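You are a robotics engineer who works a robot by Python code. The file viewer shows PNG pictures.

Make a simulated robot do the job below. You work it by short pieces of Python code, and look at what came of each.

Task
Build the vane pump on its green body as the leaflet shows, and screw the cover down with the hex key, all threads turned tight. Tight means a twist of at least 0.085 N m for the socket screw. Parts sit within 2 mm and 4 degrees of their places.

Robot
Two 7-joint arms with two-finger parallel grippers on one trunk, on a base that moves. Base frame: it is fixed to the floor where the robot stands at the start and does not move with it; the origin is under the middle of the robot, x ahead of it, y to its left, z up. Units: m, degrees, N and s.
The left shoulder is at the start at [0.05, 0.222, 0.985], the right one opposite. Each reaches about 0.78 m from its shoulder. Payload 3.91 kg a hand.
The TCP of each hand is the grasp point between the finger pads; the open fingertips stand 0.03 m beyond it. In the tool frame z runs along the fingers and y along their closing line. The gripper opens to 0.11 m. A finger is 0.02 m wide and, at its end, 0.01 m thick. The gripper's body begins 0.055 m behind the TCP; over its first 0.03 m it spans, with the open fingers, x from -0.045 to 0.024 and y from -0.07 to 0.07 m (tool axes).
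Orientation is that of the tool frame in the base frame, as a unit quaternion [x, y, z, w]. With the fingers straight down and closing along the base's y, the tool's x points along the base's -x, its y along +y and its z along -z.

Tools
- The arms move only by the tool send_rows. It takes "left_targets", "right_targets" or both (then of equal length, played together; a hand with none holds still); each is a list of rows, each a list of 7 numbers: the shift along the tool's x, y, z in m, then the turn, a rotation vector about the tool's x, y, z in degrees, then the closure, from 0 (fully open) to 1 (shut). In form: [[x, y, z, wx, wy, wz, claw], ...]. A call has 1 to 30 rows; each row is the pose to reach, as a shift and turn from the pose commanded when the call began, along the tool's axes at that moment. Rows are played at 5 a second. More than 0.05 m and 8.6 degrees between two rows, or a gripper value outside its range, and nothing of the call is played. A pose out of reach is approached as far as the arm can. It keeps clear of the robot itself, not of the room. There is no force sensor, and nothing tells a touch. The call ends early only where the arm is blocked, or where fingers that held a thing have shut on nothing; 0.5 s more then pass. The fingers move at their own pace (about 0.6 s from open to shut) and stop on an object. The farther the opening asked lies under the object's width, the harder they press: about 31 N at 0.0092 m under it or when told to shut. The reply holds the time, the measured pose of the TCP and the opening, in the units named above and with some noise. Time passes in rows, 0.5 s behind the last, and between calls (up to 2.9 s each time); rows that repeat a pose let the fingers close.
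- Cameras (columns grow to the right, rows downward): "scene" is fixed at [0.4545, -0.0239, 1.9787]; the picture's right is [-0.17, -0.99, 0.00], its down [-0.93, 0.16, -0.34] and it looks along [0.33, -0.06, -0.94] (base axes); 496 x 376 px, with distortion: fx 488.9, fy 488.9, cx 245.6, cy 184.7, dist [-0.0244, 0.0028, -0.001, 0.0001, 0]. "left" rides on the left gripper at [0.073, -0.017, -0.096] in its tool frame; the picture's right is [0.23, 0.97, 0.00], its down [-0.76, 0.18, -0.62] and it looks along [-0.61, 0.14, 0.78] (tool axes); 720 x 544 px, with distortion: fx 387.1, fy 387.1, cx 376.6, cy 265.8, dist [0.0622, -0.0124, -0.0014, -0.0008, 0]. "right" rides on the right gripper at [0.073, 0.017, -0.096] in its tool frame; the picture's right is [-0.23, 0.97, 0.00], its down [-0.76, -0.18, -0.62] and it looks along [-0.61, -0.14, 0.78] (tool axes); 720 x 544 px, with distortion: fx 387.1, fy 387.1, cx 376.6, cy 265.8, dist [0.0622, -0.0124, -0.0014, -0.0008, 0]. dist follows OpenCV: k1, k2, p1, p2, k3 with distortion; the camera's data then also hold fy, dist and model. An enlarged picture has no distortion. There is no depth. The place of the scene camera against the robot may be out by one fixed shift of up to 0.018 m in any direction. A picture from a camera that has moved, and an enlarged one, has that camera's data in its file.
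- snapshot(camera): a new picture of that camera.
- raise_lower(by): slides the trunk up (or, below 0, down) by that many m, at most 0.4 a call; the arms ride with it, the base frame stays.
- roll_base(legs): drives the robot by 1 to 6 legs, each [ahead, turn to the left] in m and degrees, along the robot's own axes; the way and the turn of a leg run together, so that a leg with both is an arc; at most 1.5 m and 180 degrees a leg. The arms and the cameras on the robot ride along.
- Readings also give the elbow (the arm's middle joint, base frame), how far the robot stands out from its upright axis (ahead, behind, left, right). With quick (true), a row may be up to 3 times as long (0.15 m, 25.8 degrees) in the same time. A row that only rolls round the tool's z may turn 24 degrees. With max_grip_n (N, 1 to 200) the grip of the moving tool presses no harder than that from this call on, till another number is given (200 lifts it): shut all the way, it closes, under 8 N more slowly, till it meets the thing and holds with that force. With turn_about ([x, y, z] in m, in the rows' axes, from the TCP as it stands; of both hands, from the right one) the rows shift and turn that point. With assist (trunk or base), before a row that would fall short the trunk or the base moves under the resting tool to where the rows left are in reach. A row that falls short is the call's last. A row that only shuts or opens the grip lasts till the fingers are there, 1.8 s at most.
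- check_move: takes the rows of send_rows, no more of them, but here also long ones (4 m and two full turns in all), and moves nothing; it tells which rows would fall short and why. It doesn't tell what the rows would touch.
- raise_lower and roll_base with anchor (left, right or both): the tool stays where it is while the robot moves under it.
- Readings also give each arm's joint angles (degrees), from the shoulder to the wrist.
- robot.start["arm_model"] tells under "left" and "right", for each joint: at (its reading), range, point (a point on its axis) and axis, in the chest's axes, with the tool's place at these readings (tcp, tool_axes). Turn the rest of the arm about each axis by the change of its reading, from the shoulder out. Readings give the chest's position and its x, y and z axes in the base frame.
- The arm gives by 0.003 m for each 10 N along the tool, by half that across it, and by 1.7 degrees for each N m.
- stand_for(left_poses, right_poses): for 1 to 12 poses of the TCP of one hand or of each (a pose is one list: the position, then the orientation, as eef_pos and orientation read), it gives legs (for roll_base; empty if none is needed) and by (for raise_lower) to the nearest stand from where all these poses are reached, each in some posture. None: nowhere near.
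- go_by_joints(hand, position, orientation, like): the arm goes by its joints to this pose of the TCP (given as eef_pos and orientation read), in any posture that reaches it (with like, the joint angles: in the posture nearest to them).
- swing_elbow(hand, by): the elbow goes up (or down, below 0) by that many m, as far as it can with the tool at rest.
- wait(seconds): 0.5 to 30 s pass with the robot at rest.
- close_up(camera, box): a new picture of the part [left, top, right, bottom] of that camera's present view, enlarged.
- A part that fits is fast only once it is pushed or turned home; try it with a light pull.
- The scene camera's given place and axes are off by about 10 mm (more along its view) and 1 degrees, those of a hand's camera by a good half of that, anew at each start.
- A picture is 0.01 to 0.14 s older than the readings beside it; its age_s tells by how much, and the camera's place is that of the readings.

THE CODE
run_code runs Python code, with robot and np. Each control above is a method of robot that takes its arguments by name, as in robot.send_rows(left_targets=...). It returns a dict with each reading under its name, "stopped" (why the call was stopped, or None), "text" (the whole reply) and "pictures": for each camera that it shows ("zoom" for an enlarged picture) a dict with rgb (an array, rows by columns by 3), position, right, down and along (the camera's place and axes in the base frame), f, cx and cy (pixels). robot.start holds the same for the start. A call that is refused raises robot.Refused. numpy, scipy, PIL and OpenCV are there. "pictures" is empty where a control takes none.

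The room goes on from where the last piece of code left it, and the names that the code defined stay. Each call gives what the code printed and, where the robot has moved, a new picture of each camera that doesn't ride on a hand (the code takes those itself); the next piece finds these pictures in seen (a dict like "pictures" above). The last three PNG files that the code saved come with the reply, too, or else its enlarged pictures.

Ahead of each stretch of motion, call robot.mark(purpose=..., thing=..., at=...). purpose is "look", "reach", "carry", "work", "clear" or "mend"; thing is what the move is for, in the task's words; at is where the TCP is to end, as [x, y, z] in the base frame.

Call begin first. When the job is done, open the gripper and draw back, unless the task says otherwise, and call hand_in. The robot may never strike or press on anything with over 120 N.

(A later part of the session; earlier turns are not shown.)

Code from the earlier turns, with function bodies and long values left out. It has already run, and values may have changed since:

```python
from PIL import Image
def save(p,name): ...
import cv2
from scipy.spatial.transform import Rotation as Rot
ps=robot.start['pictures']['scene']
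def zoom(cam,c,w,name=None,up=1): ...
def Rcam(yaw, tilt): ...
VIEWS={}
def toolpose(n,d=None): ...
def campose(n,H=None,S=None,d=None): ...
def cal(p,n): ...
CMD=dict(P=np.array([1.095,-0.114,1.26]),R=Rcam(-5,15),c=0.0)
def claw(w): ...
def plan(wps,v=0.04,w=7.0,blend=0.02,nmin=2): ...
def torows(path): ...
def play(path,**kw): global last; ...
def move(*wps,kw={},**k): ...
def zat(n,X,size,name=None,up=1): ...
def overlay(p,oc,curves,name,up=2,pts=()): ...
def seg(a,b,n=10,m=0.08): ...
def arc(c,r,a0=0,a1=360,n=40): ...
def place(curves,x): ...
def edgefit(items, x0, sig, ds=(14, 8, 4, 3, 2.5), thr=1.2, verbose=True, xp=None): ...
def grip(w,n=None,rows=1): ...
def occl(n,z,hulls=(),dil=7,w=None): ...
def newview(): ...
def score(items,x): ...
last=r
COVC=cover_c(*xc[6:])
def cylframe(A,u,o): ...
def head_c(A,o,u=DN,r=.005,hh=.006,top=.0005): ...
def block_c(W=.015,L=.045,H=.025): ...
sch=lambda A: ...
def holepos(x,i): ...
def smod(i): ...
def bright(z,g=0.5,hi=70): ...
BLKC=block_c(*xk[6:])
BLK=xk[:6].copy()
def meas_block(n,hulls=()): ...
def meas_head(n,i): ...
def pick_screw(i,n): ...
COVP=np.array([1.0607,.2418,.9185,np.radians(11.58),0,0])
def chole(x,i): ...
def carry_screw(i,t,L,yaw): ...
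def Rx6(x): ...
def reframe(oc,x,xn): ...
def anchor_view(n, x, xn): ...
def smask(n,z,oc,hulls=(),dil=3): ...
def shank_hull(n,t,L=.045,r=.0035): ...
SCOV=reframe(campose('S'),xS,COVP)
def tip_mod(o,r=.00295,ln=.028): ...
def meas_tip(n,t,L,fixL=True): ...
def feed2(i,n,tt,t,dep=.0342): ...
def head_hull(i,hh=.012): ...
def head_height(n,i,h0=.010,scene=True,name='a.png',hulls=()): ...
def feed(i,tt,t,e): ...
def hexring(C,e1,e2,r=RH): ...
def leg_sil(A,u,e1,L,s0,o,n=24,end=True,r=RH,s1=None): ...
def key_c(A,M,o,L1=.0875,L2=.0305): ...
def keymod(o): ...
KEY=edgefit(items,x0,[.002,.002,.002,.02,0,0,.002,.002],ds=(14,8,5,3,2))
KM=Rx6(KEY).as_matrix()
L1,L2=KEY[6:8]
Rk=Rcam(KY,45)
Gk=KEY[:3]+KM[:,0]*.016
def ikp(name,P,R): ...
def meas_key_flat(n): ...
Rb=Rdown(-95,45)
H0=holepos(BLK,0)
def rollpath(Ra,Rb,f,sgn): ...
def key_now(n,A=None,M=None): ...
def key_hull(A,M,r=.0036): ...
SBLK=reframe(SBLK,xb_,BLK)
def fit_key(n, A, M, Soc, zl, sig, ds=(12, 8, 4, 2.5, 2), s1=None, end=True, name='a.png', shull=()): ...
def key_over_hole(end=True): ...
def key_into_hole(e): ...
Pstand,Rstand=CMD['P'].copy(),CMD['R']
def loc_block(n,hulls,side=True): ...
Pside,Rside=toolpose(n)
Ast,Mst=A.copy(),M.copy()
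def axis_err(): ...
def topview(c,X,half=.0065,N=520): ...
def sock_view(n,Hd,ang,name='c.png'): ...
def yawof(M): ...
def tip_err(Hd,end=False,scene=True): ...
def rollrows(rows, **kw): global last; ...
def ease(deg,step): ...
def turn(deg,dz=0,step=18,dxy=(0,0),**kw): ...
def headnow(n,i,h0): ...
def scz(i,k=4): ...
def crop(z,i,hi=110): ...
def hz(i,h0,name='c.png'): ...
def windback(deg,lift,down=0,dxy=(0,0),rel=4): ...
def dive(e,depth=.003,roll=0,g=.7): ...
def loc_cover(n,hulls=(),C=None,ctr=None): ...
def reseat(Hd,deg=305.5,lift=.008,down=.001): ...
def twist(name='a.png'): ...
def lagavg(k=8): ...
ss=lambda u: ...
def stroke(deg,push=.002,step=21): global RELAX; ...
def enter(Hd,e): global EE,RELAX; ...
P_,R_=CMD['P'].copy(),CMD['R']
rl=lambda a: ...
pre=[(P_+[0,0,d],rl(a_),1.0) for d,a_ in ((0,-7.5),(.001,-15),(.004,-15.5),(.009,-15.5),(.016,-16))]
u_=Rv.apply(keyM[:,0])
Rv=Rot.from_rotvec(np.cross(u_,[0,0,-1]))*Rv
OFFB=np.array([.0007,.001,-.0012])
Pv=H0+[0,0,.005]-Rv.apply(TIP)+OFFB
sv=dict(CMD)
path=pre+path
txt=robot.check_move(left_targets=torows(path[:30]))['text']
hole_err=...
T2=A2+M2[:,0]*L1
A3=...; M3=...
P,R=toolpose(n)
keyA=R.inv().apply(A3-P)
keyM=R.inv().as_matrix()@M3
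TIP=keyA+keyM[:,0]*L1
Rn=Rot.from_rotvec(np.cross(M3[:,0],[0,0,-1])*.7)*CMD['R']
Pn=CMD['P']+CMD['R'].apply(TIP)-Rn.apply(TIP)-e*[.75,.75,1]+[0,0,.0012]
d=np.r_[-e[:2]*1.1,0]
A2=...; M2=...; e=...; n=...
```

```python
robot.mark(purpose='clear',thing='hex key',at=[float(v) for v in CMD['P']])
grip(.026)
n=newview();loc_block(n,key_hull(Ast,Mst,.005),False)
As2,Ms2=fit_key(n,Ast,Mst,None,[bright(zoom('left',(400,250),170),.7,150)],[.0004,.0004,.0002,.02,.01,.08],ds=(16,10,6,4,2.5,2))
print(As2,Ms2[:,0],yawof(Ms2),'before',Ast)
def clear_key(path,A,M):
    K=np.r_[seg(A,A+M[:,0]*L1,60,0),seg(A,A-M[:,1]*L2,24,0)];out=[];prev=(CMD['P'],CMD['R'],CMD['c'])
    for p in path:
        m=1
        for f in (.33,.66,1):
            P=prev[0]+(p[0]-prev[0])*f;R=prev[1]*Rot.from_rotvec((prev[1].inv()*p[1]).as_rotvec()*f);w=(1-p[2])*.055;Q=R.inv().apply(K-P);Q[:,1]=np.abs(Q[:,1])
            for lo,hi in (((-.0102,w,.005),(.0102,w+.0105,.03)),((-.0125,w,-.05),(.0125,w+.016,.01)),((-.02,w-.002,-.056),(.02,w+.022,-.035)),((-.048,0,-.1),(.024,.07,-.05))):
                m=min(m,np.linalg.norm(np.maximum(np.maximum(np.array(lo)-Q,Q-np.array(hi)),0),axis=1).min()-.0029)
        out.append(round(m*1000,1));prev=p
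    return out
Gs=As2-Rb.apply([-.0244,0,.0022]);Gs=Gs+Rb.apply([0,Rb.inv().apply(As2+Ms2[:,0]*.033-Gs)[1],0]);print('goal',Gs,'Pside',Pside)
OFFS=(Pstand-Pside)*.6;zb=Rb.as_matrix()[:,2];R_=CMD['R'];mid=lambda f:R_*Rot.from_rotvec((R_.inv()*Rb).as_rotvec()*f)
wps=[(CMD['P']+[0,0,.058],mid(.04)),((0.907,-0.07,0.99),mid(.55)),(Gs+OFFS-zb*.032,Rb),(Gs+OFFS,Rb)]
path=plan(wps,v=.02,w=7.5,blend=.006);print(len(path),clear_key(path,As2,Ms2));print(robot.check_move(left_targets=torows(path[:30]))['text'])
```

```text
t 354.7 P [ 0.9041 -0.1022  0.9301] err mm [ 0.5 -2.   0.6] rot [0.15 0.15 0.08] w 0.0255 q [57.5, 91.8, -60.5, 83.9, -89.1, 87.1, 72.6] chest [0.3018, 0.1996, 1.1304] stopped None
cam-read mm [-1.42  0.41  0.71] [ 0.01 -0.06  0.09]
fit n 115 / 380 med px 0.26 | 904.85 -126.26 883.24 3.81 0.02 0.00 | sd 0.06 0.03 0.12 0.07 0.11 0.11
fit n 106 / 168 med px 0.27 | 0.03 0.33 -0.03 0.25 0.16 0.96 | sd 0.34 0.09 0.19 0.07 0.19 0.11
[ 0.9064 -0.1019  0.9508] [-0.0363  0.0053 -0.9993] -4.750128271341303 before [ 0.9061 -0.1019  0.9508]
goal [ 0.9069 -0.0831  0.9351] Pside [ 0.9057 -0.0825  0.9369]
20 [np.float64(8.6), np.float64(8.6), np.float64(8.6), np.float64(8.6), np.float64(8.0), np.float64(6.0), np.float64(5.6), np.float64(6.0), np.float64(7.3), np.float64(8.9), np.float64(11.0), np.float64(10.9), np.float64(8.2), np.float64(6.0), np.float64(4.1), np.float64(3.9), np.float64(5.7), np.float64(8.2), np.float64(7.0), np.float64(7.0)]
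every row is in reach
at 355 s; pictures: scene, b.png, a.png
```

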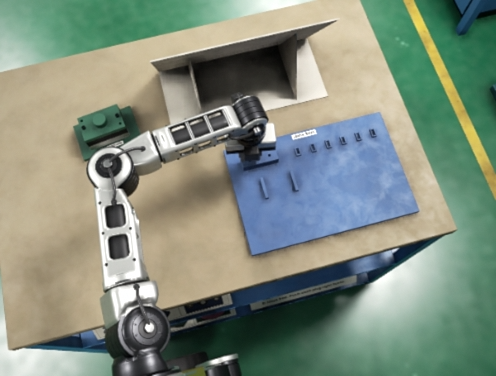

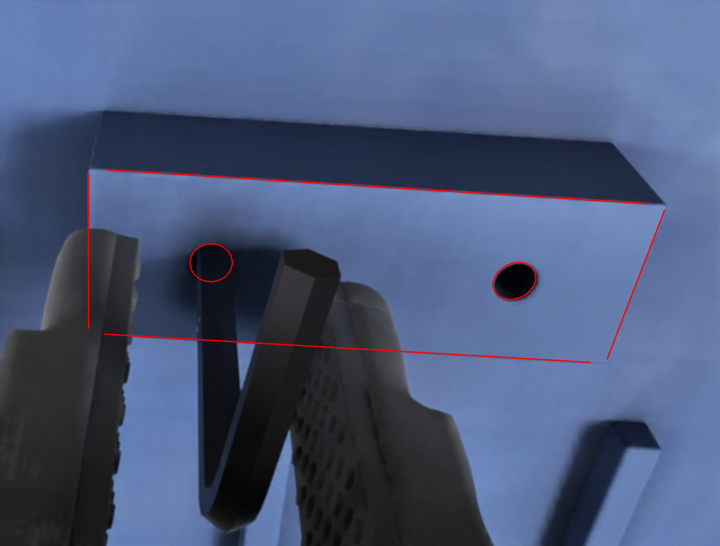

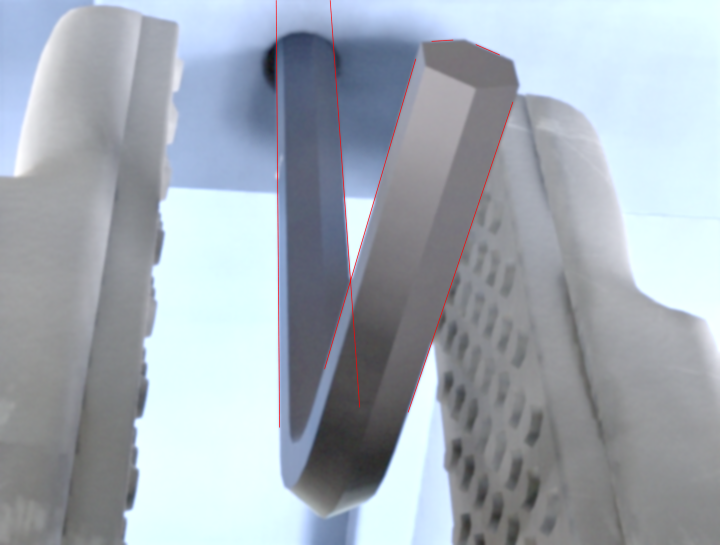

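```python
Rb2=Rot.from_rotvec(np.cross([0,0,-1],Ms2[:,0])*.8)*Rb;zb=Rb2.as_matrix()[:,2]
Gs=As2-Rb2.apply([-.0244,0,.0022]);Gs=Gs+Rb2.apply([0,Rb2.inv().apply(As2+Ms2[:,0]*.033-Gs)[1],0])
mid=lambda f:R_*Rot.from_rotvec((R_.inv()*Rb2).as_rotvec()*f)
wps=[(CMD['P']+[0,0,.06],mid(.03),claw(.034)),((0.907,-0.06,0.99),mid(.6),claw(.034)),(Gs+OFFS-zb*.038,Rb2,claw(.034)),(Gs+OFFS,Rb2,claw(.022))]
path=plan(wps,v=.02,w=7.5,blend=.006);cl=clear_key(path,As2,Ms2);print(len(path),[float(c) for c in cl]);txt=robot.check_move(left_targets=torows(path[:30]))['text'];print(txt)
assert min(cl)>5 and 'every row' in txt
robot.mark(purpose='reach',thing='hex key',at=[float(v) for v in Gs]);play(path)
n=newview();loc_block(n,key_hull(As2,Ms2,.005));P,R=toolpose(n);print('TCP-goal in tool',Rb2.inv().apply(P-Gs)*1000)
overlay(VIEWS[n]['p'],campose(n),[leg_sil(As2,Ms2[:,0],Ms2[:,1],L1,.011,campose(n)[0],20,False,s1=L1-.025)],'a.png',2);
```

```text
20 [9.1, 9.9, 11.3, 12.4, 11.5, 8.4, 7.2, 7.4, 8.6, 10.2, 13.3, 16.2, 14.6, 12.1, 10.4, 10.2, 10.7, 9.7, 7.6, 7.1]
every row is in reach
t 359.3 P [ 0.9071 -0.0863  0.9369] err mm [ 0.7 -2.1  1.3] rot [-0.1  -0.08 -0.04] w 0.0216 q [71.1, 115.5, -91.6, 97.0, -46.2, 35.7, 127.6] chest [0.3018, 0.1981, 1.1305] stopped None
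cam-read mm [-2.94  1.98  0.99] [-0.09 -0.05 -0.07]
fit n 203 / 500 med px 0.35 | 904.67 -128.14 885.31 3.95 -0.11 0.03 | sd 0.02 0.10 0.08 0.04 0.07 0.07
TCP-goal in tool [-0.8528 -1.194  -0.2794]
at 359 s; pictures: scene, b.png, a.png
```

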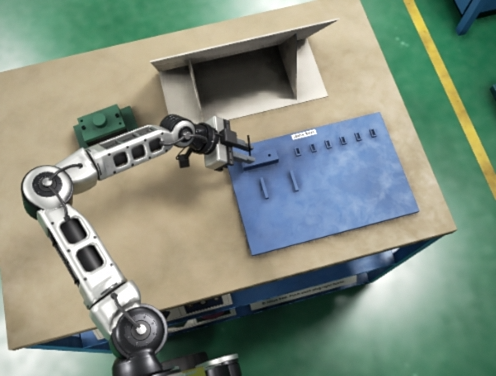

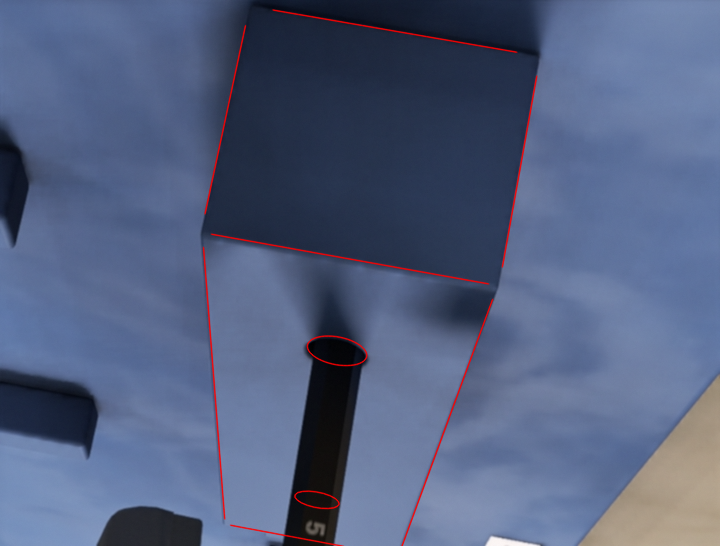

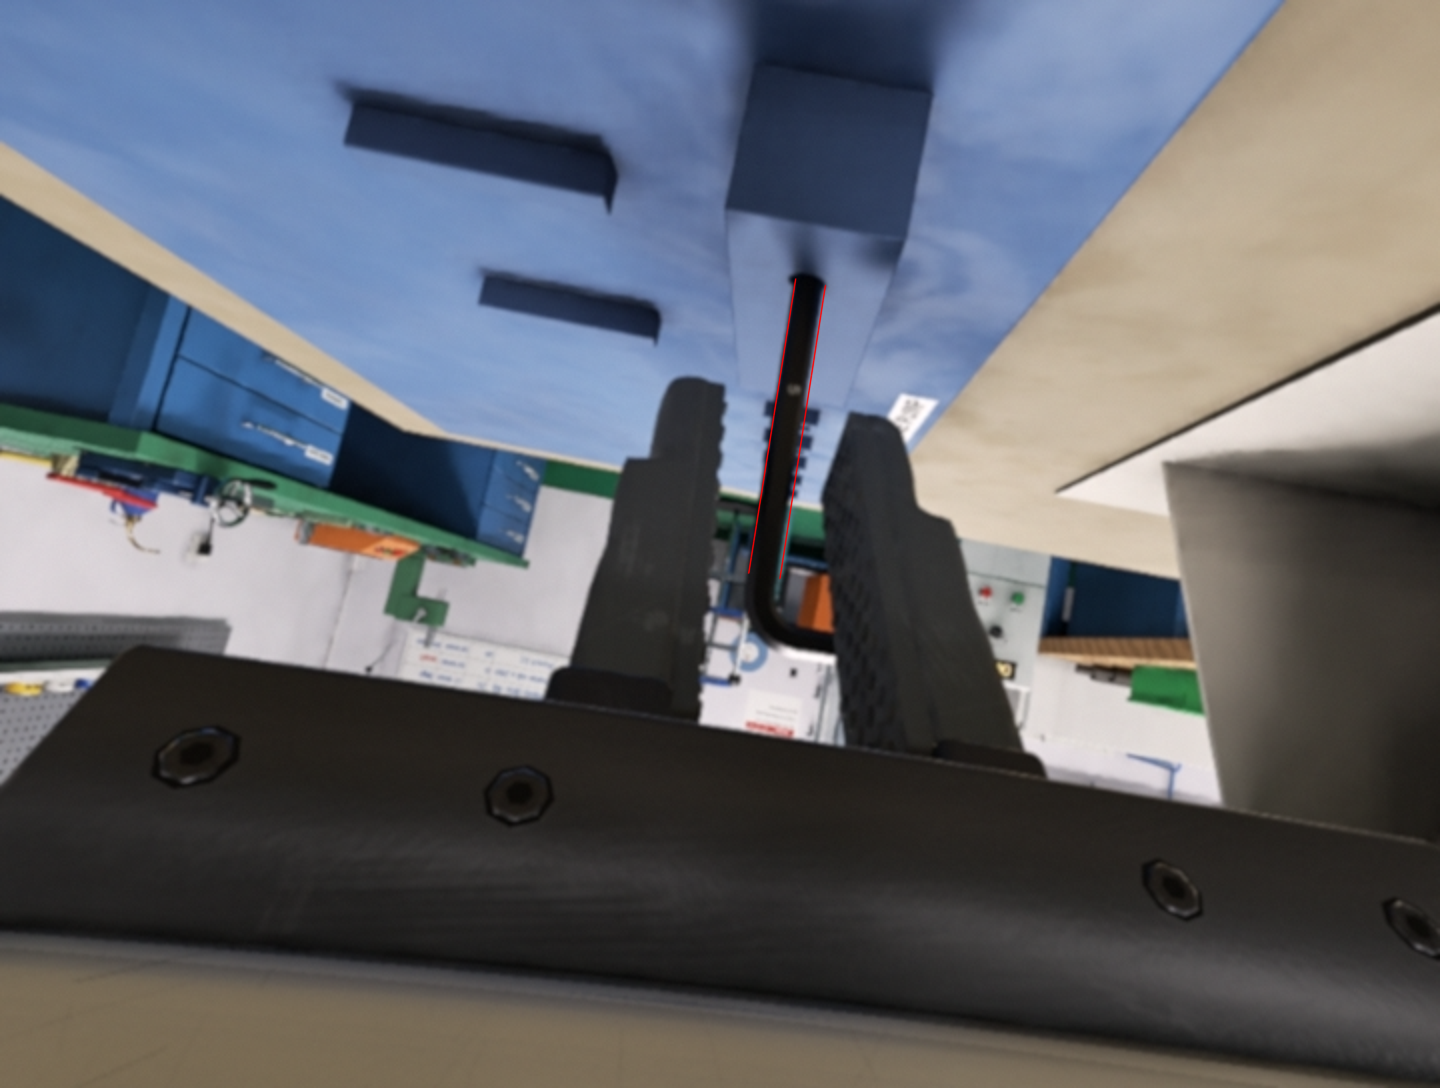

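```python
grip(0.0,7.5)
n=newview();loc_block(n,key_hull(As2,Ms2,.005))
A3,M3=fit_key(n,As2,Ms2,SBLK,[zoom('left',(400,200),220)],[.0005,.0005,.0002,.02,.02,.1],ds=(14,8,4,2.5,2),end=False,s1=L1-.028)
P,R=toolpose(n);kA=R.inv().apply(A3-P);kM=R.inv().as_matrix()@M3;print(kA*1000,kM.round(3),yawof(M3),M3[:,0])
if last['left_gripper_width']>.0053 and abs(yawof(M3)+5)<6:
    keyA,keyM=kA,kM
    robot.mark(purpose='carry',thing='hex key',at=[float(v) for v in Gk])
    P_,R_=CMD['P'].copy(),CMD['R'];play([(P_-M3[:,0]*d,R_,1.0) for d in (0,.003,.008,.015,.023,.032,.039,.043)],max_grip_n=12)
    n=newview();A,M=key_now(n);loc_block(n,key_hull(A,M));A,M=key_now(n)
    A3,M3=fit_key(n,A,M,SBLK,[zoom('left',(408,110),170)],[.001,.001,.001,.02,.01,.05],ds=(12,8,4,2.5,2),name='c.png')
    P,R=toolpose(n);kA=R.inv().apply(A3-P);kM=R.inv().as_matrix()@M3;print(kA*1000,kM.round(3),(A3+M3[:,0]*L1-H0)*1000)
```

```text
t 360.7 P [ 0.9072 -0.0863  0.937 ] err mm [ 0.8 -2.1  1.4] rot [-0.1  -0.08 -0.04] w 0.0053 q [71.1, 115.5, -91.6, 97.1, -46.2, 35.7, 127.6] chest [0.3018, 0.1981, 1.1305] stopped None
cam-read mm [-2.92  1.98  1.02] [-0.1  -0.08 -0.06]
fit n 198 / 500 med px 0.26 | 904.61 -128.38 885.02 3.85 0.05 0.01 | sd 0.02 0.09 0.08 0.04 0.07 0.07
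fit n 81 / 316 med px 0.27 | -0.06 -0.09 -0.06 -0.17 -1.10 -0.39 | sd 0.14 0.47 0.19 0.36 0.19 0.83
[-23.5595  -0.4092   3.0761] [[ 0.709  0.007  0.705]
 [ 0.009 -1.     0.001]
 [ 0.705  0.006 -0.709]] -5.145908743941433 [-0.0171  0.0026 -0.9999]
at 361 s; pictures: scene, b.png, a.png
```

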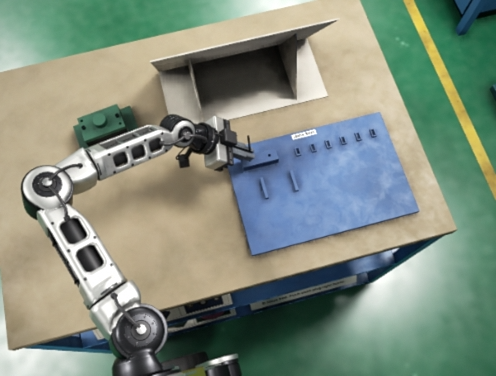

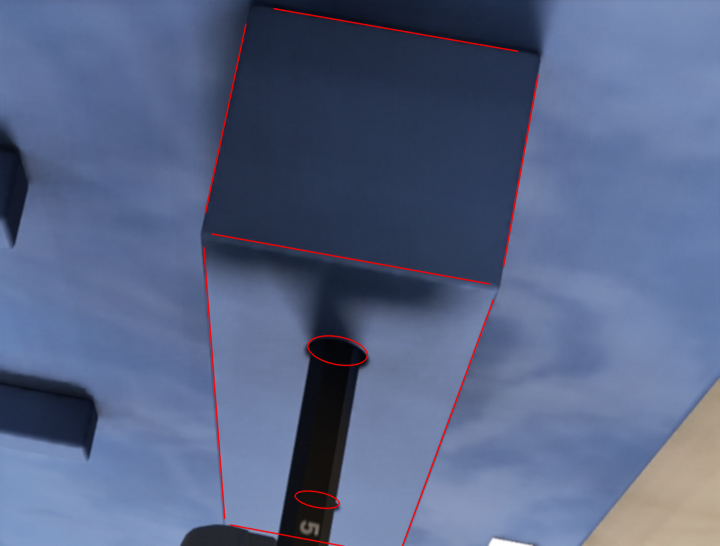

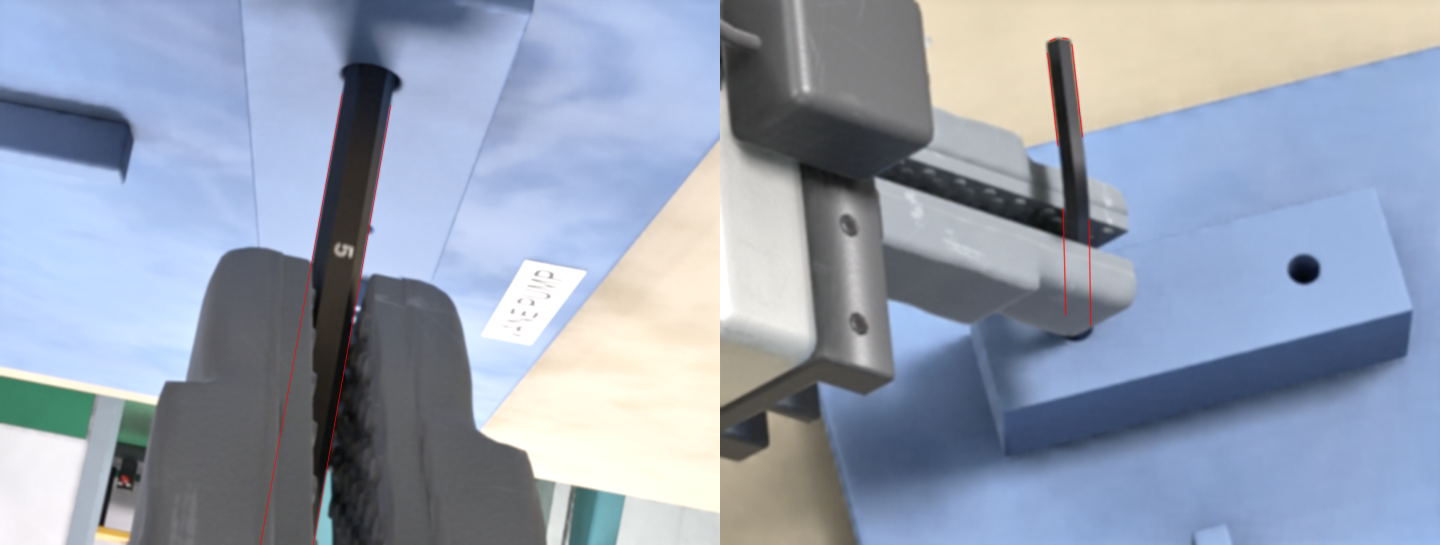

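```python
keyA,keyM=kA,kM
P_,R_=CMD['P'].copy(),CMD['R'];pre=[(P_-M3[:,0]*d,R_,1.0) for d in (0,.003,.008,.015,.023,.032,.040)]
Rl=Rot.from_matrix(KM@keyM.T);print('vs Rk',np.degrees((Rl*Rk.inv()).as_rotvec()));Gl=KEY[:3]-Rl.apply(keyA);print(Gl,Gk)
Pa=pre[-1][0];Pb=Gl+[0,0,.006];N=25;wt=np.minimum(1,np.minimum(np.arange(N)+1,N-np.arange(N))/3.);fs=np.cumsum(wt)/wt.sum();path=list(pre)
for k in range(N+3):
    f=fs[min(k,N-1)];u=(k+1)/(N+3);P=Pa+(Pb-Pa)*np.r_[ss(u/.85),ss(u/.85),ss((u-.25)/.75)]+[0,0,.006*ss(u/.1)*(1-ss((u-.25)/.5))]
    path.append((P,rollpath(R_,Rl,f,+1),1.0))
for P,R,c in path[6::2]: print(P.round(3),'tip',(P+R.apply(keyA+keyM[:,0]*L1)).round(3),'short',(P+R.apply(keyA-keyM[:,1]*L2)).round(3),'cam',(P+R.apply([.098,-.023,-.105])).round(3))
print(len(path));txt=robot.check_move(left_targets=torows(path[5:]))['text'];print(txt)
print(np.round(torows(path[:30])[-3:],2))
```

```text
vs Rk [0.1568 0.06   0.5398]
[ 0.8464 -0.1346  0.8898] [ 0.8468 -0.136   0.8896]
[ 0.907 -0.084  0.976] tip [ 0.904 -0.103  0.898] short [ 0.938 -0.106  0.989] cam [0.897 0.061 0.981]
[ 0.906 -0.085  0.98 ] tip [ 0.908 -0.104  0.903] short [ 0.933 -0.11   0.997] cam [0.909 0.06  0.986]
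[ 0.903 -0.088  0.982] tip [ 0.916 -0.108  0.905] short [ 0.922 -0.117  1.003] cam [0.931 0.054 0.989]
[ 0.897 -0.092  0.982] tip [ 0.92  -0.116  0.909] short [ 0.907 -0.124  1.005] cam [0.95  0.042 0.996]
[ 0.891 -0.098  0.981] tip [ 0.922 -0.127  0.913] short [ 0.89  -0.13   1.006] cam [0.964 0.025 1.007]
[ 0.884 -0.103  0.976] tip [ 0.921 -0.139  0.915] short [ 0.872 -0.134  1.   ] cam [0.973 0.004 1.017]
[ 0.876 -0.11   0.968] tip [ 0.917 -0.153  0.915] short [ 0.855 -0.137  0.989] cam [ 0.974 -0.019  1.027]
[ 0.869 -0.116  0.958] tip [ 0.91  -0.167  0.912] short [ 0.839 -0.139  0.974] cam [ 0.969 -0.044  1.034]
[ 0.862 -0.122  0.946] tip [ 0.9   -0.181  0.908] short [ 0.826 -0.138  0.956] cam [ 0.958 -0.068  1.041]
[ 0.855 -0.127  0.934] tip [ 0.889 -0.193  0.902] short [ 0.816 -0.136  0.936] cam [ 0.941 -0.09   1.045]
[ 0.851 -0.131  0.922] tip [ 0.876 -0.202  0.897] short [ 0.81  -0.133  0.917] cam [ 0.919 -0.108  1.048]
[ 0.847 -0.134  0.912] tip [ 0.864 -0.209  0.891] short [ 0.809 -0.128  0.9  ] cam [ 0.895 -0.121  1.049]
[ 0.846 -0.135  0.903] tip [ 0.854 -0.212  0.884] short [ 0.812 -0.123  0.886] cam [ 0.873 -0.128  1.046]
[ 0.846 -0.135  0.898] tip [ 0.852 -0.212  0.879] short [ 0.813 -0.122  0.879] cam [ 0.869 -0.128  1.041]
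[ 0.846 -0.135  0.896] tip [ 0.852 -0.212  0.877] short [ 0.813 -0.122  0.877] cam [ 0.869 -0.128  1.039]
35
every row is in reach
[[ -0.02  -0.05   0.05  -0.11  10.3  151.39   1.  ]
 [ -0.02  -0.05   0.06  -0.11  10.81 158.96   1.  ]
 [ -0.02  -0.05   0.06  -0.12  11.33 166.53   1.  ]]
at 361 s; pictures: scene
```

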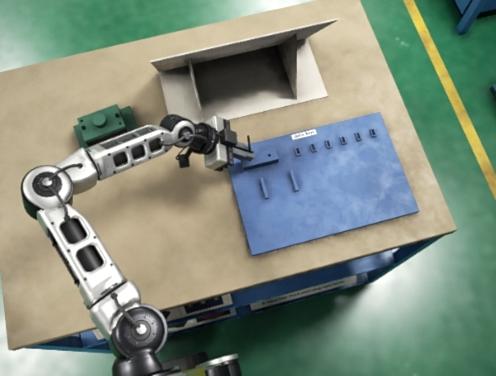

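```python
robot.mark(purpose='carry',thing='hex key',at=[float(v) for v in Gl])
play(path[:7],max_grip_n=12)
n=newview();A,M=key_now(n);loc_block(n,key_hull(A,M));A,M=key_now(n)
A3,M3=fit_key(n,A,M,SBLK,[zoom('left',(408,110),170)],[.001,.001,.001,.02,.01,.05],ds=(12,8,4,2.5,2),name='c.png')
P,R=toolpose(n);kA=R.inv().apply(A3-P);kM=R.inv().as_matrix()@M3;tipe=A3+M3[:,0]*L1-H0;print(kA*1000,kM.round(3),tipe*1000)
assert tipe[2]>.009 and np.abs(kM-keyM).max()<.06
play(path[7:])
n=newview();save(VIEWS[n]['p'],'a.png');zoom('scene',(275,178),90,'b.png',2);
```

```text
t 362.5 P [ 0.9081 -0.0866  0.9771] err mm [ 1.  -2.3  1.5] rot [-0.1  -0.08 -0.04] w 0.0053 q [67.8, 117.5, -82.8, 97.8, -47.8, 40.6, 132.5] chest [0.3017, 0.198, 1.1305] stopped None
cam-read mm [-1.31 -0.05  1.41] [ 0.13  0.02 -0.04]
fit n 211 / 500 med px 0.31 | 905.83 -128.64 884.77 3.98 -0.03 -0.00 | sd 0.02 0.15 0.11 0.05 0.06 0.10
fit n 143 / 336 med px 0.19 | -0.08 0.18 -0.44 0.11 0.12 -0.18 | sd 0.03 0.11 0.08 0.22 0.08 0.69
[-23.2379  -0.2917   3.3744] [[ 0.71   0.008  0.704]
 [ 0.007 -1.     0.004]
 [ 0.704  0.002 -0.71 ]] [-0.095  -0.9968 14.9573]
t 368.2 P [ 0.8477 -0.1338  0.897 ] err mm [1.3 0.8 1.2] rot [ 0.17  0.05 -0.13] w 0.0053 q [70.9, 108.5, -96.1, 110.4, -97.6, 20.5, 6.2] chest [0.3011, 0.2006, 1.1302] stopped None
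cam-read mm [-1.39 -0.61  0.25] [-0.1  -0.05  0.07]
at 368 s; pictures: scene, c.png, a.png, b.png
```

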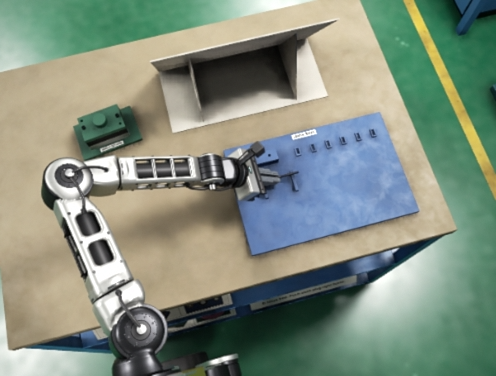

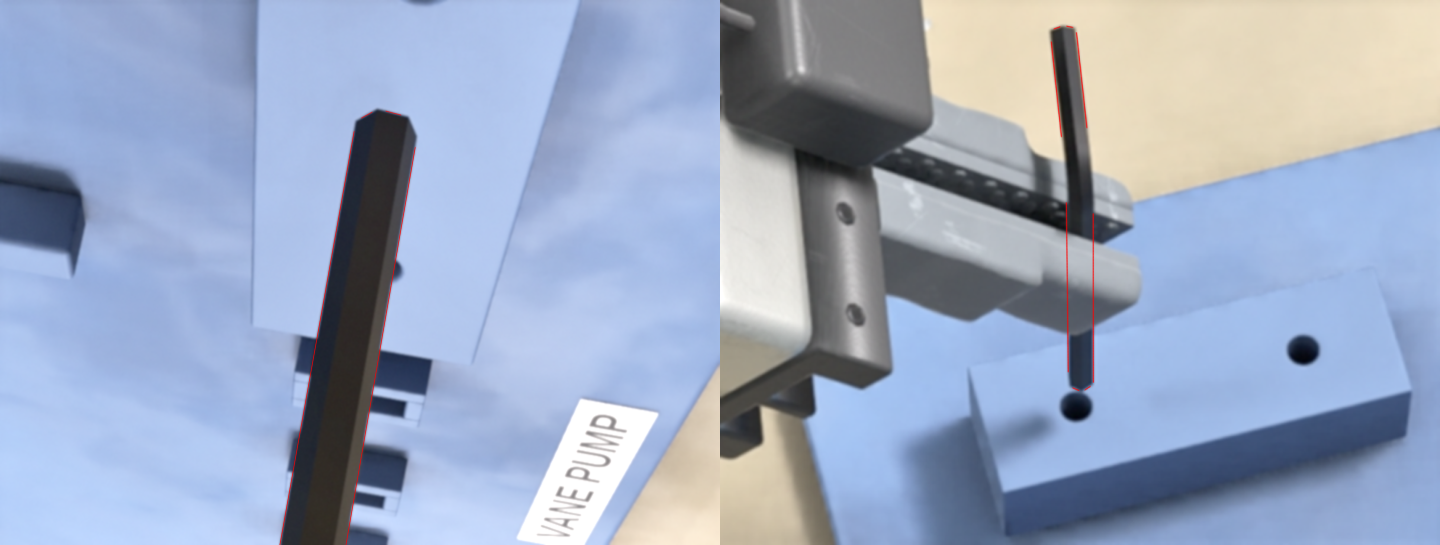

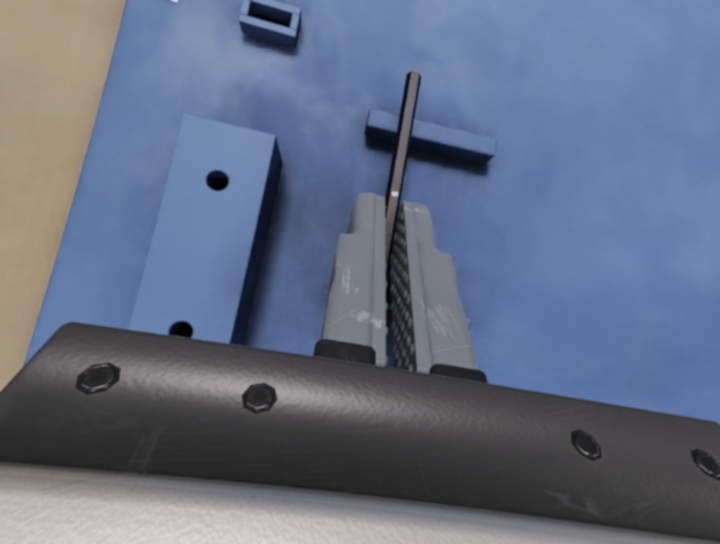

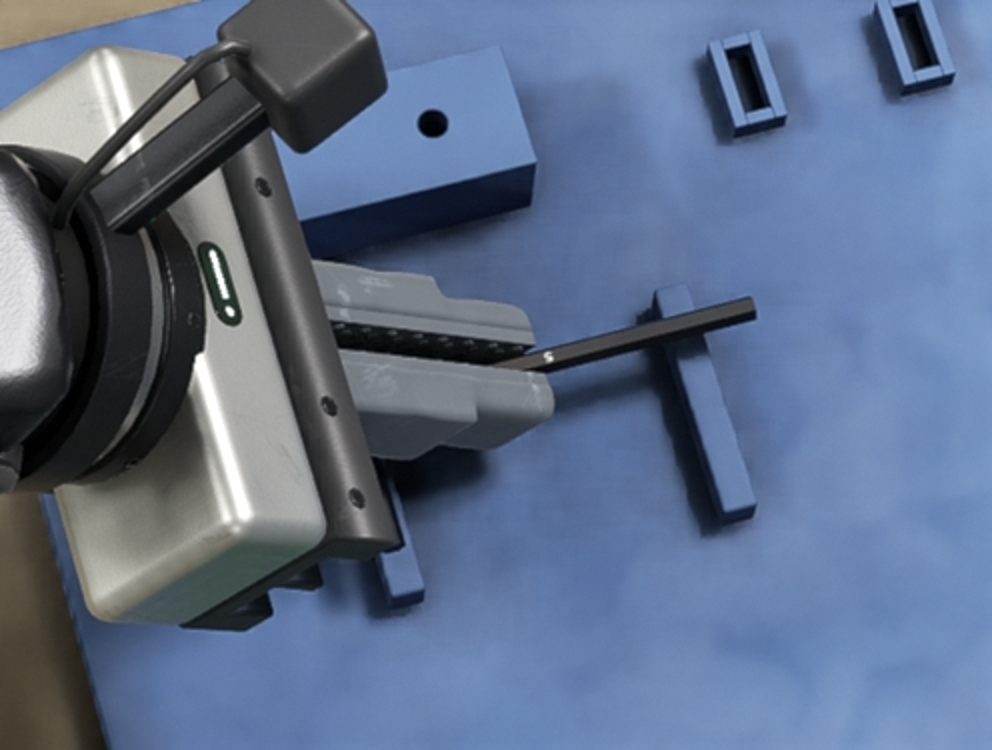

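```python
keyA,keyM=(keyA+kA)/2,kM
CB=BLKC[:4]+[arc([0,.025,0],.0034),arc([0,-.025,0],.0034)]
def rail_err():
    n=newview();z=zat(n,BLK[:3],.11);items=[(cal(z,n),lambda x:place(CB,x),occl(n,z))];sg=[.002,.002,.0015,.003,.002,.002]
    xs=[edgefit(items,BLK+[dx,dy,0,0,0,0],sg,ds=(16,10,5,3,2),thr=.8,verbose=False) for dx,dy in ((0,0),(.0015,0),(0,-.0015),(.001,-.001),(0,.0015))]
    x=edgefit(items,max(xs,key=lambda x:score(items,x)),sg,ds=(2,),thr=.8,xp=BLK);overlay(z,campose(n),[place(CB,x)],'b.png',1);anchor_view(n,x,BLK)
    A,M=key_now(n);print('corner err',((A-KEY[:3])*1000).round(2),'tip err',((A+M[:,0]*L1-KEY[:3]-KM[:,0]*L1)*1000).round(2))
    o=campose(n)[0];overlay(zoom('left',(420,140),220),campose(n),[leg_sil(A,M[:,0],M[:,1],L1,.04,o),leg_sil(KEY[:3],KM[:,0],KM[:,1],L1,.04,o)],'a.png',1);return A+M[:,0]*.03-KEY[:3]-KM[:,0]*.03
e=rail_err()
im=overlay(ps,SBLK,[[seg(KEY[:3],KEY[:3]+KM[:,0]*L1,5,0),seg(KEY[:3],KEY[:3]-KM[:,1]*L2,5,0)]],None,10);Image.fromarray(im[1500:2100,2400:3200]).save('c.png')
```

```text
cam-read mm [-1.39 -0.61  0.25] [-0.1  -0.05  0.07]
fit n 134 / 200 med px 0.37 | 906.17 -125.46 883.99 3.76 0.04 0.01 | sd 0.08 0.08 0.22 0.10 0.11 0.11
corner err [-0.47 -0.44  7.11] tip err [-0.29 -0.43  7.16]
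at 368 s; pictures: b.png, a.png, c.png
```

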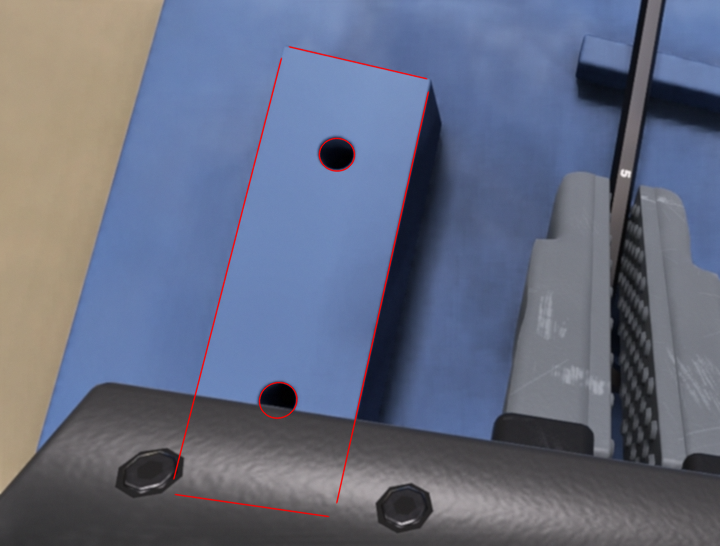

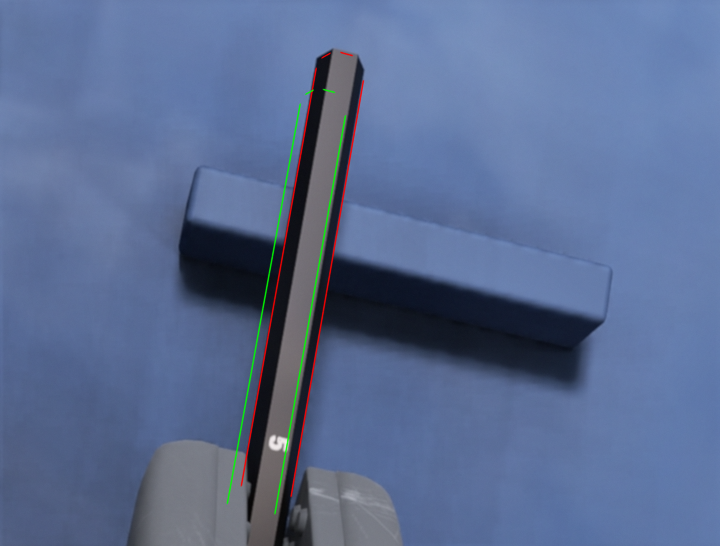

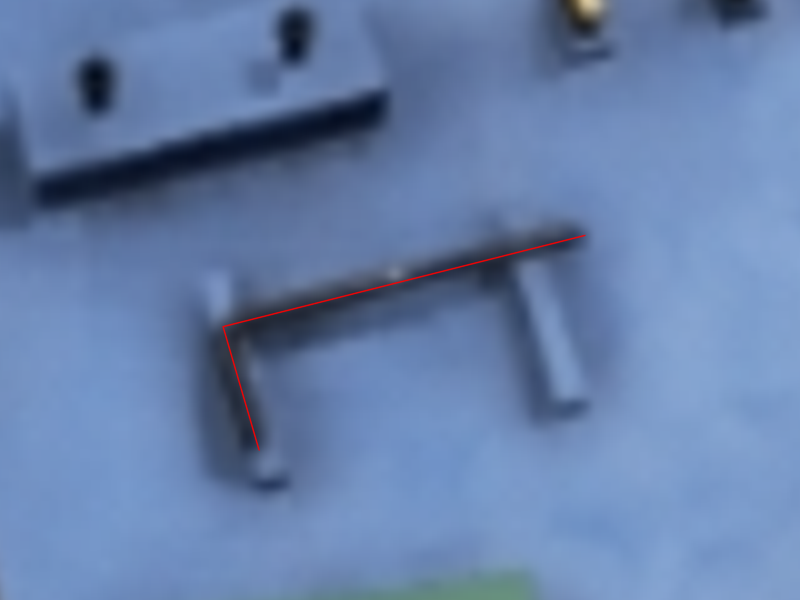

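```python
move((CMD['P']-e*[.6,0,1]-[0,0,.0001],CMD['R']),v=.005);e=rail_err()
```

```text
t 369.2 P [ 0.8479 -0.1356  0.8902] err mm [ 1.2 -1.   1.6] rot [ 0.09  0.12 -0.16] w 0.0053 q [70.4, 107.8, -96.9, 109.7, -98.0, 19.2, 6.5] chest [0.3011, 0.2007, 1.1302] stopped None
cam-read mm [-0.26  1.23 -0.1 ] [-0.08 -0.01 -0.07]
fit n 129 / 200 med px 0.31 | 906.29 -126.02 883.74 3.75 0.04 0.01 | sd 0.08 0.08 0.22 0.10 0.11 0.11
corner err [ 0.18 -0.79  0.36] tip err [ 0.19 -0.79  0.5 ]
at 369 s; pictures: scene, b.png, a.png
```

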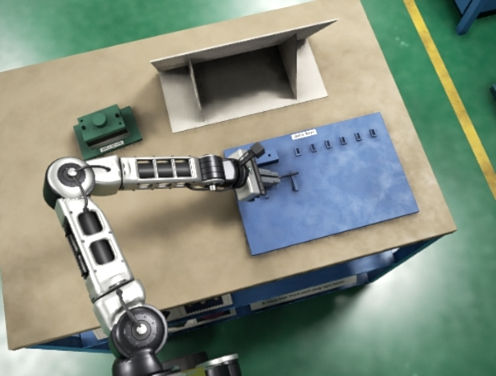

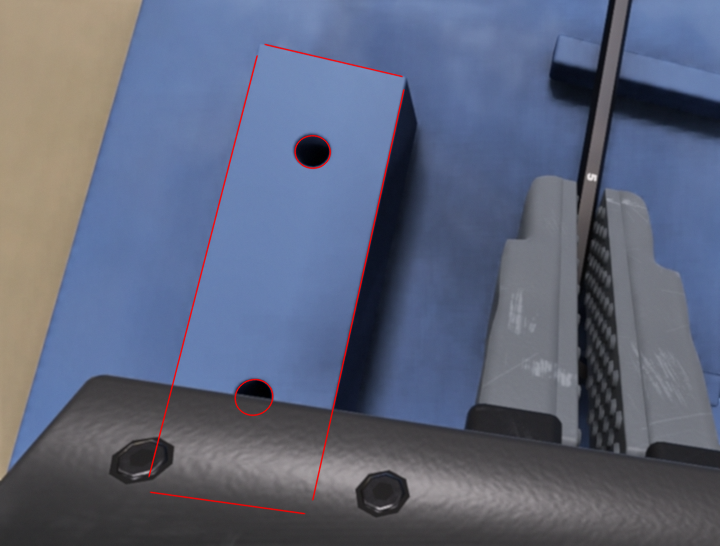

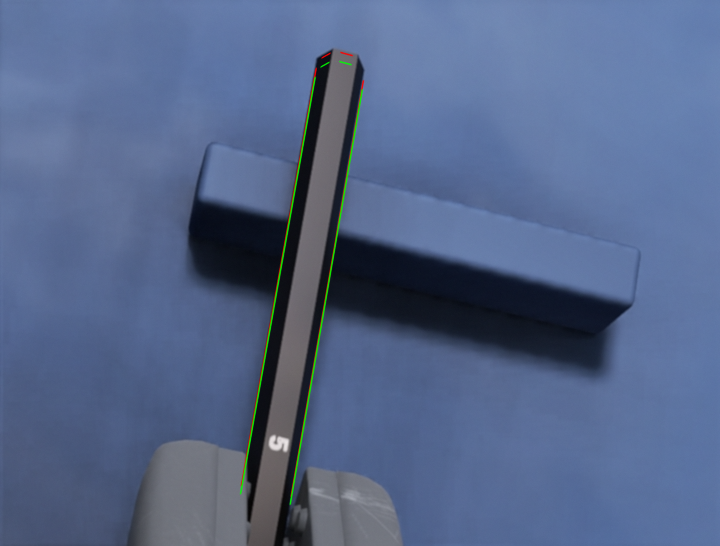

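```python
Pe=np.array([0.76,-0.04,1.04])
robot.mark(purpose='clear',thing='hex key',at=[float(v) for v in Pe])
P_,R_=CMD['P'].copy(),CMD['R'];sv=dict(CMD);CMD['c']=claw(.024)
path=plan([(P_+[0,0,.05],R_,claw(.026)),(Pe,R_,0.0)],v=.03,blend=.012);CMD.update(sv)
path=[(P_,R_,claw(.024))]*4+path;txt=robot.check_move(left_targets=torows(path))['text'];print(txt);assert 'every row' in txt
play(path)
hz(0,.0064,None);hz(1,.0066,None)
z1=zoom('scene',(104,131),80);z2=zoom('scene',(275,178),80)
Image.fromarray(np.hstack([overlay(bright(z1,.8,200),SCOV,[place(COVC,COVP)[:4]],None,2),overlay(z2,SBLK,[[seg(KEY[:3],KEY[:3]+KM[:,0]*L1,5,0),seg(KEY[:3],KEY[:3]-KM[:,1]*L2,5,0)]],None,2)])).save('a.png')
pn=robot.snapshot(camera='scene')['pictures']['scene'];Image.fromarray(cv2.resize(np.hstack([ps['rgb'],pn['rgb']]),None,fx=2,fy=2,interpolation=cv2.INTER_CUBIC)).save('b.png')
Image.fromarray(np.hstack([topview(bright(scz(i),.6,90),chole(COVP,i)+[0,0,.006]) for i in (0,1)])).save('c.png')
```

```text
every row is in reach
t 372.7 P [ 0.7612 -0.0409  1.0418] err mm [ 1.2 -0.9  1.8] rot [-0.08 -0.15  0.03] w 0.1099 q [77.2, 137.5, -73.2, 139.7, -81.5, 43.4, 5.3] chest [0.3011, 0.2007, 1.1303] stopped None
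HEAD 0 [ 0.03 -0.07  6.5 ]
HEAD 1 [ 0.03 -0.07  6.71]
at 373 s; pictures: scene, a.png, b.png, c.png
```

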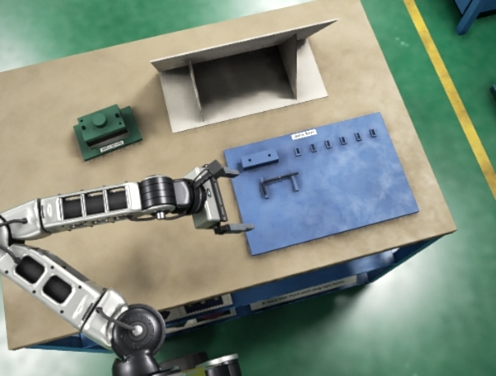

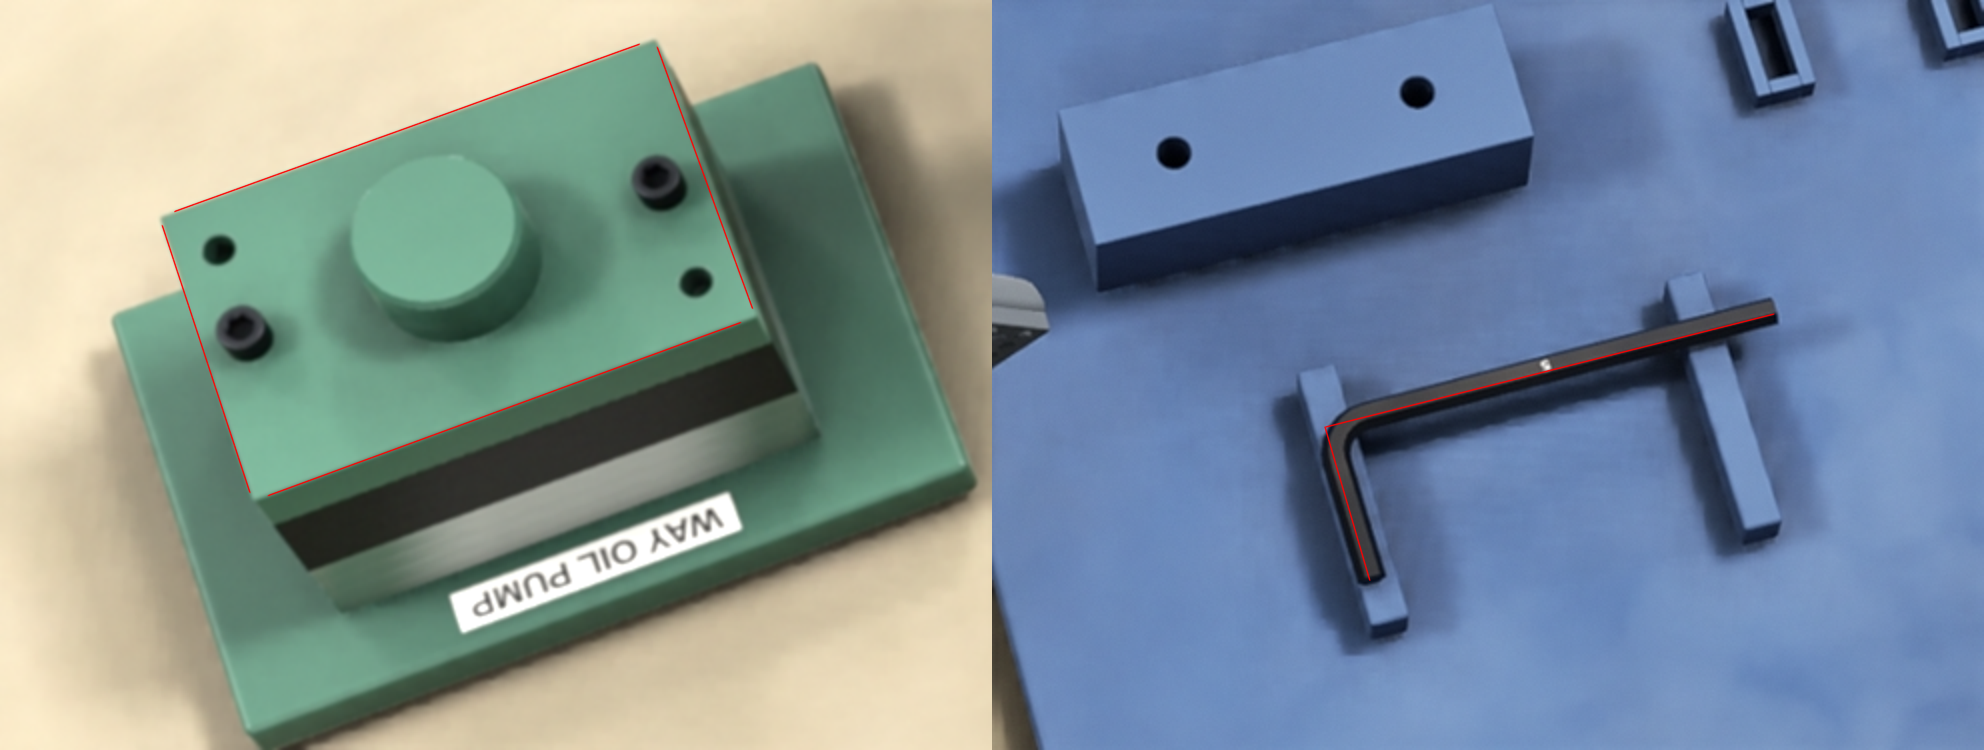

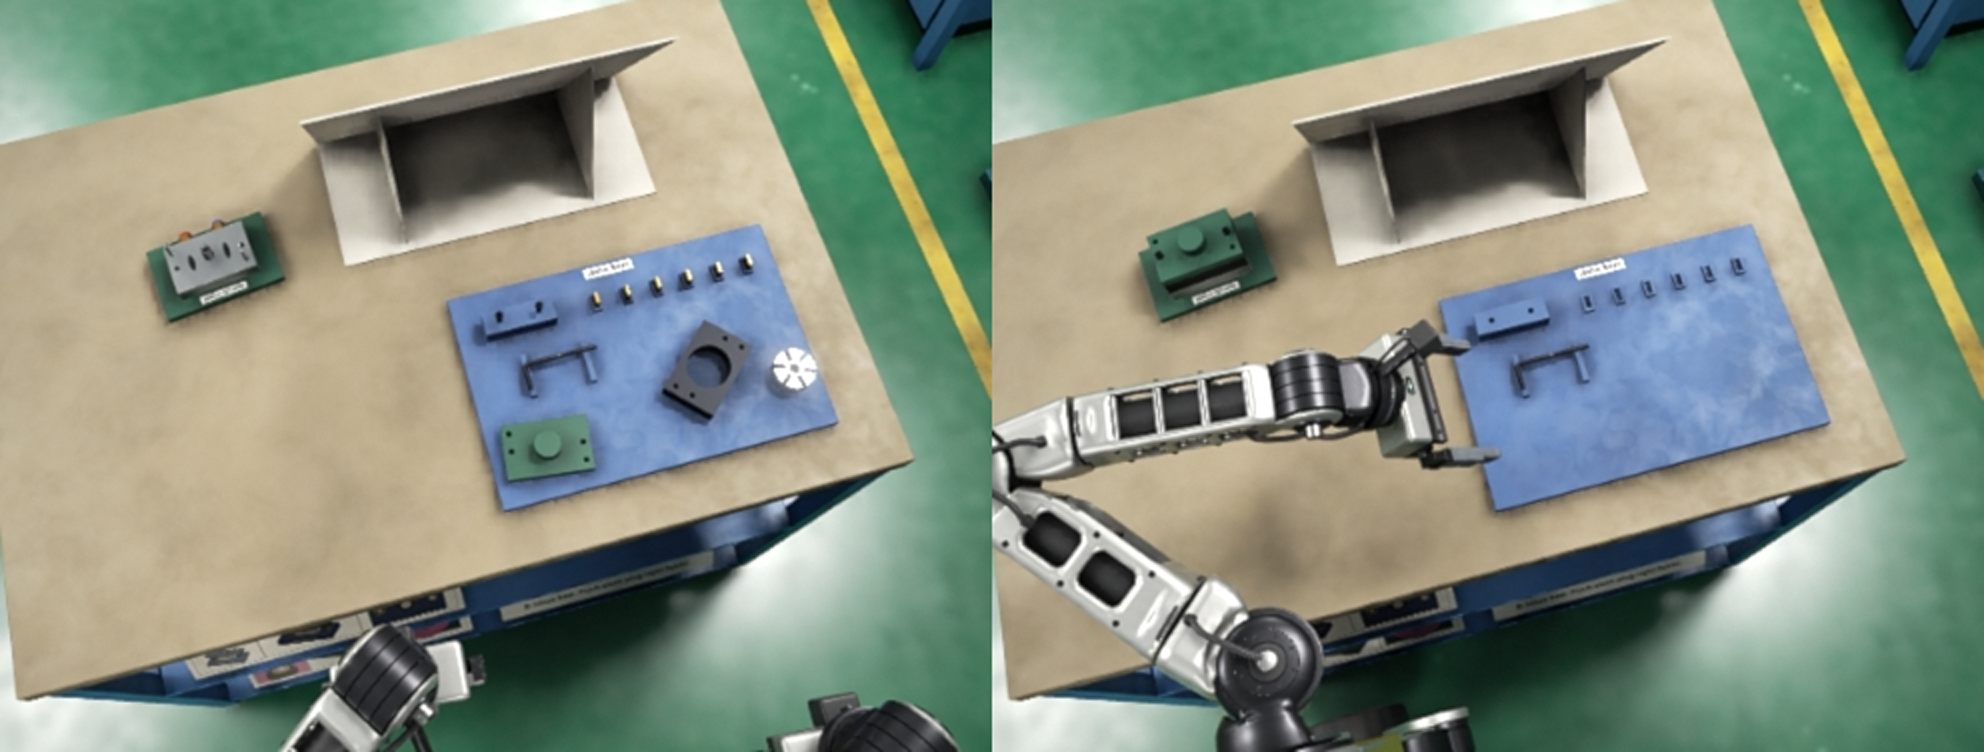

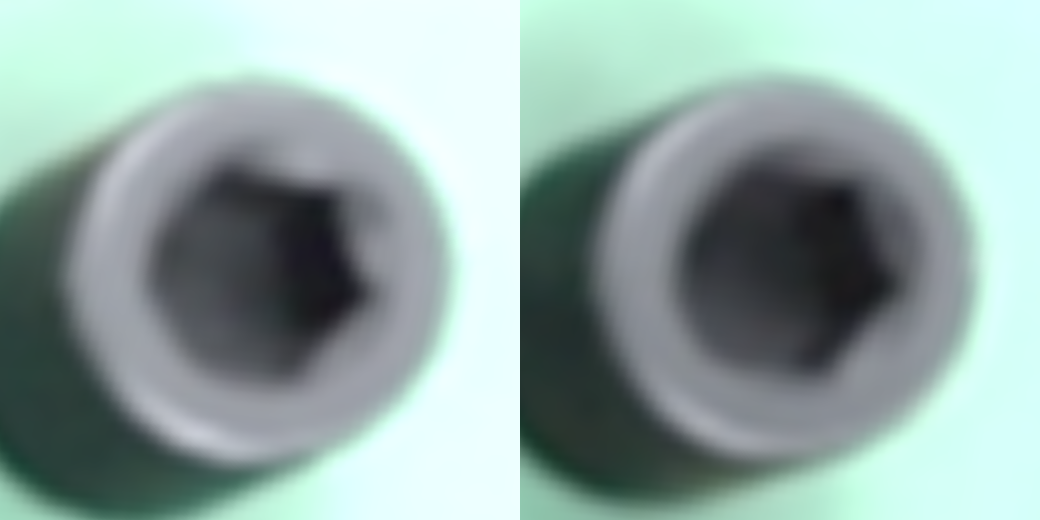

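Request:
hand_in()

```text
Handed in.
```

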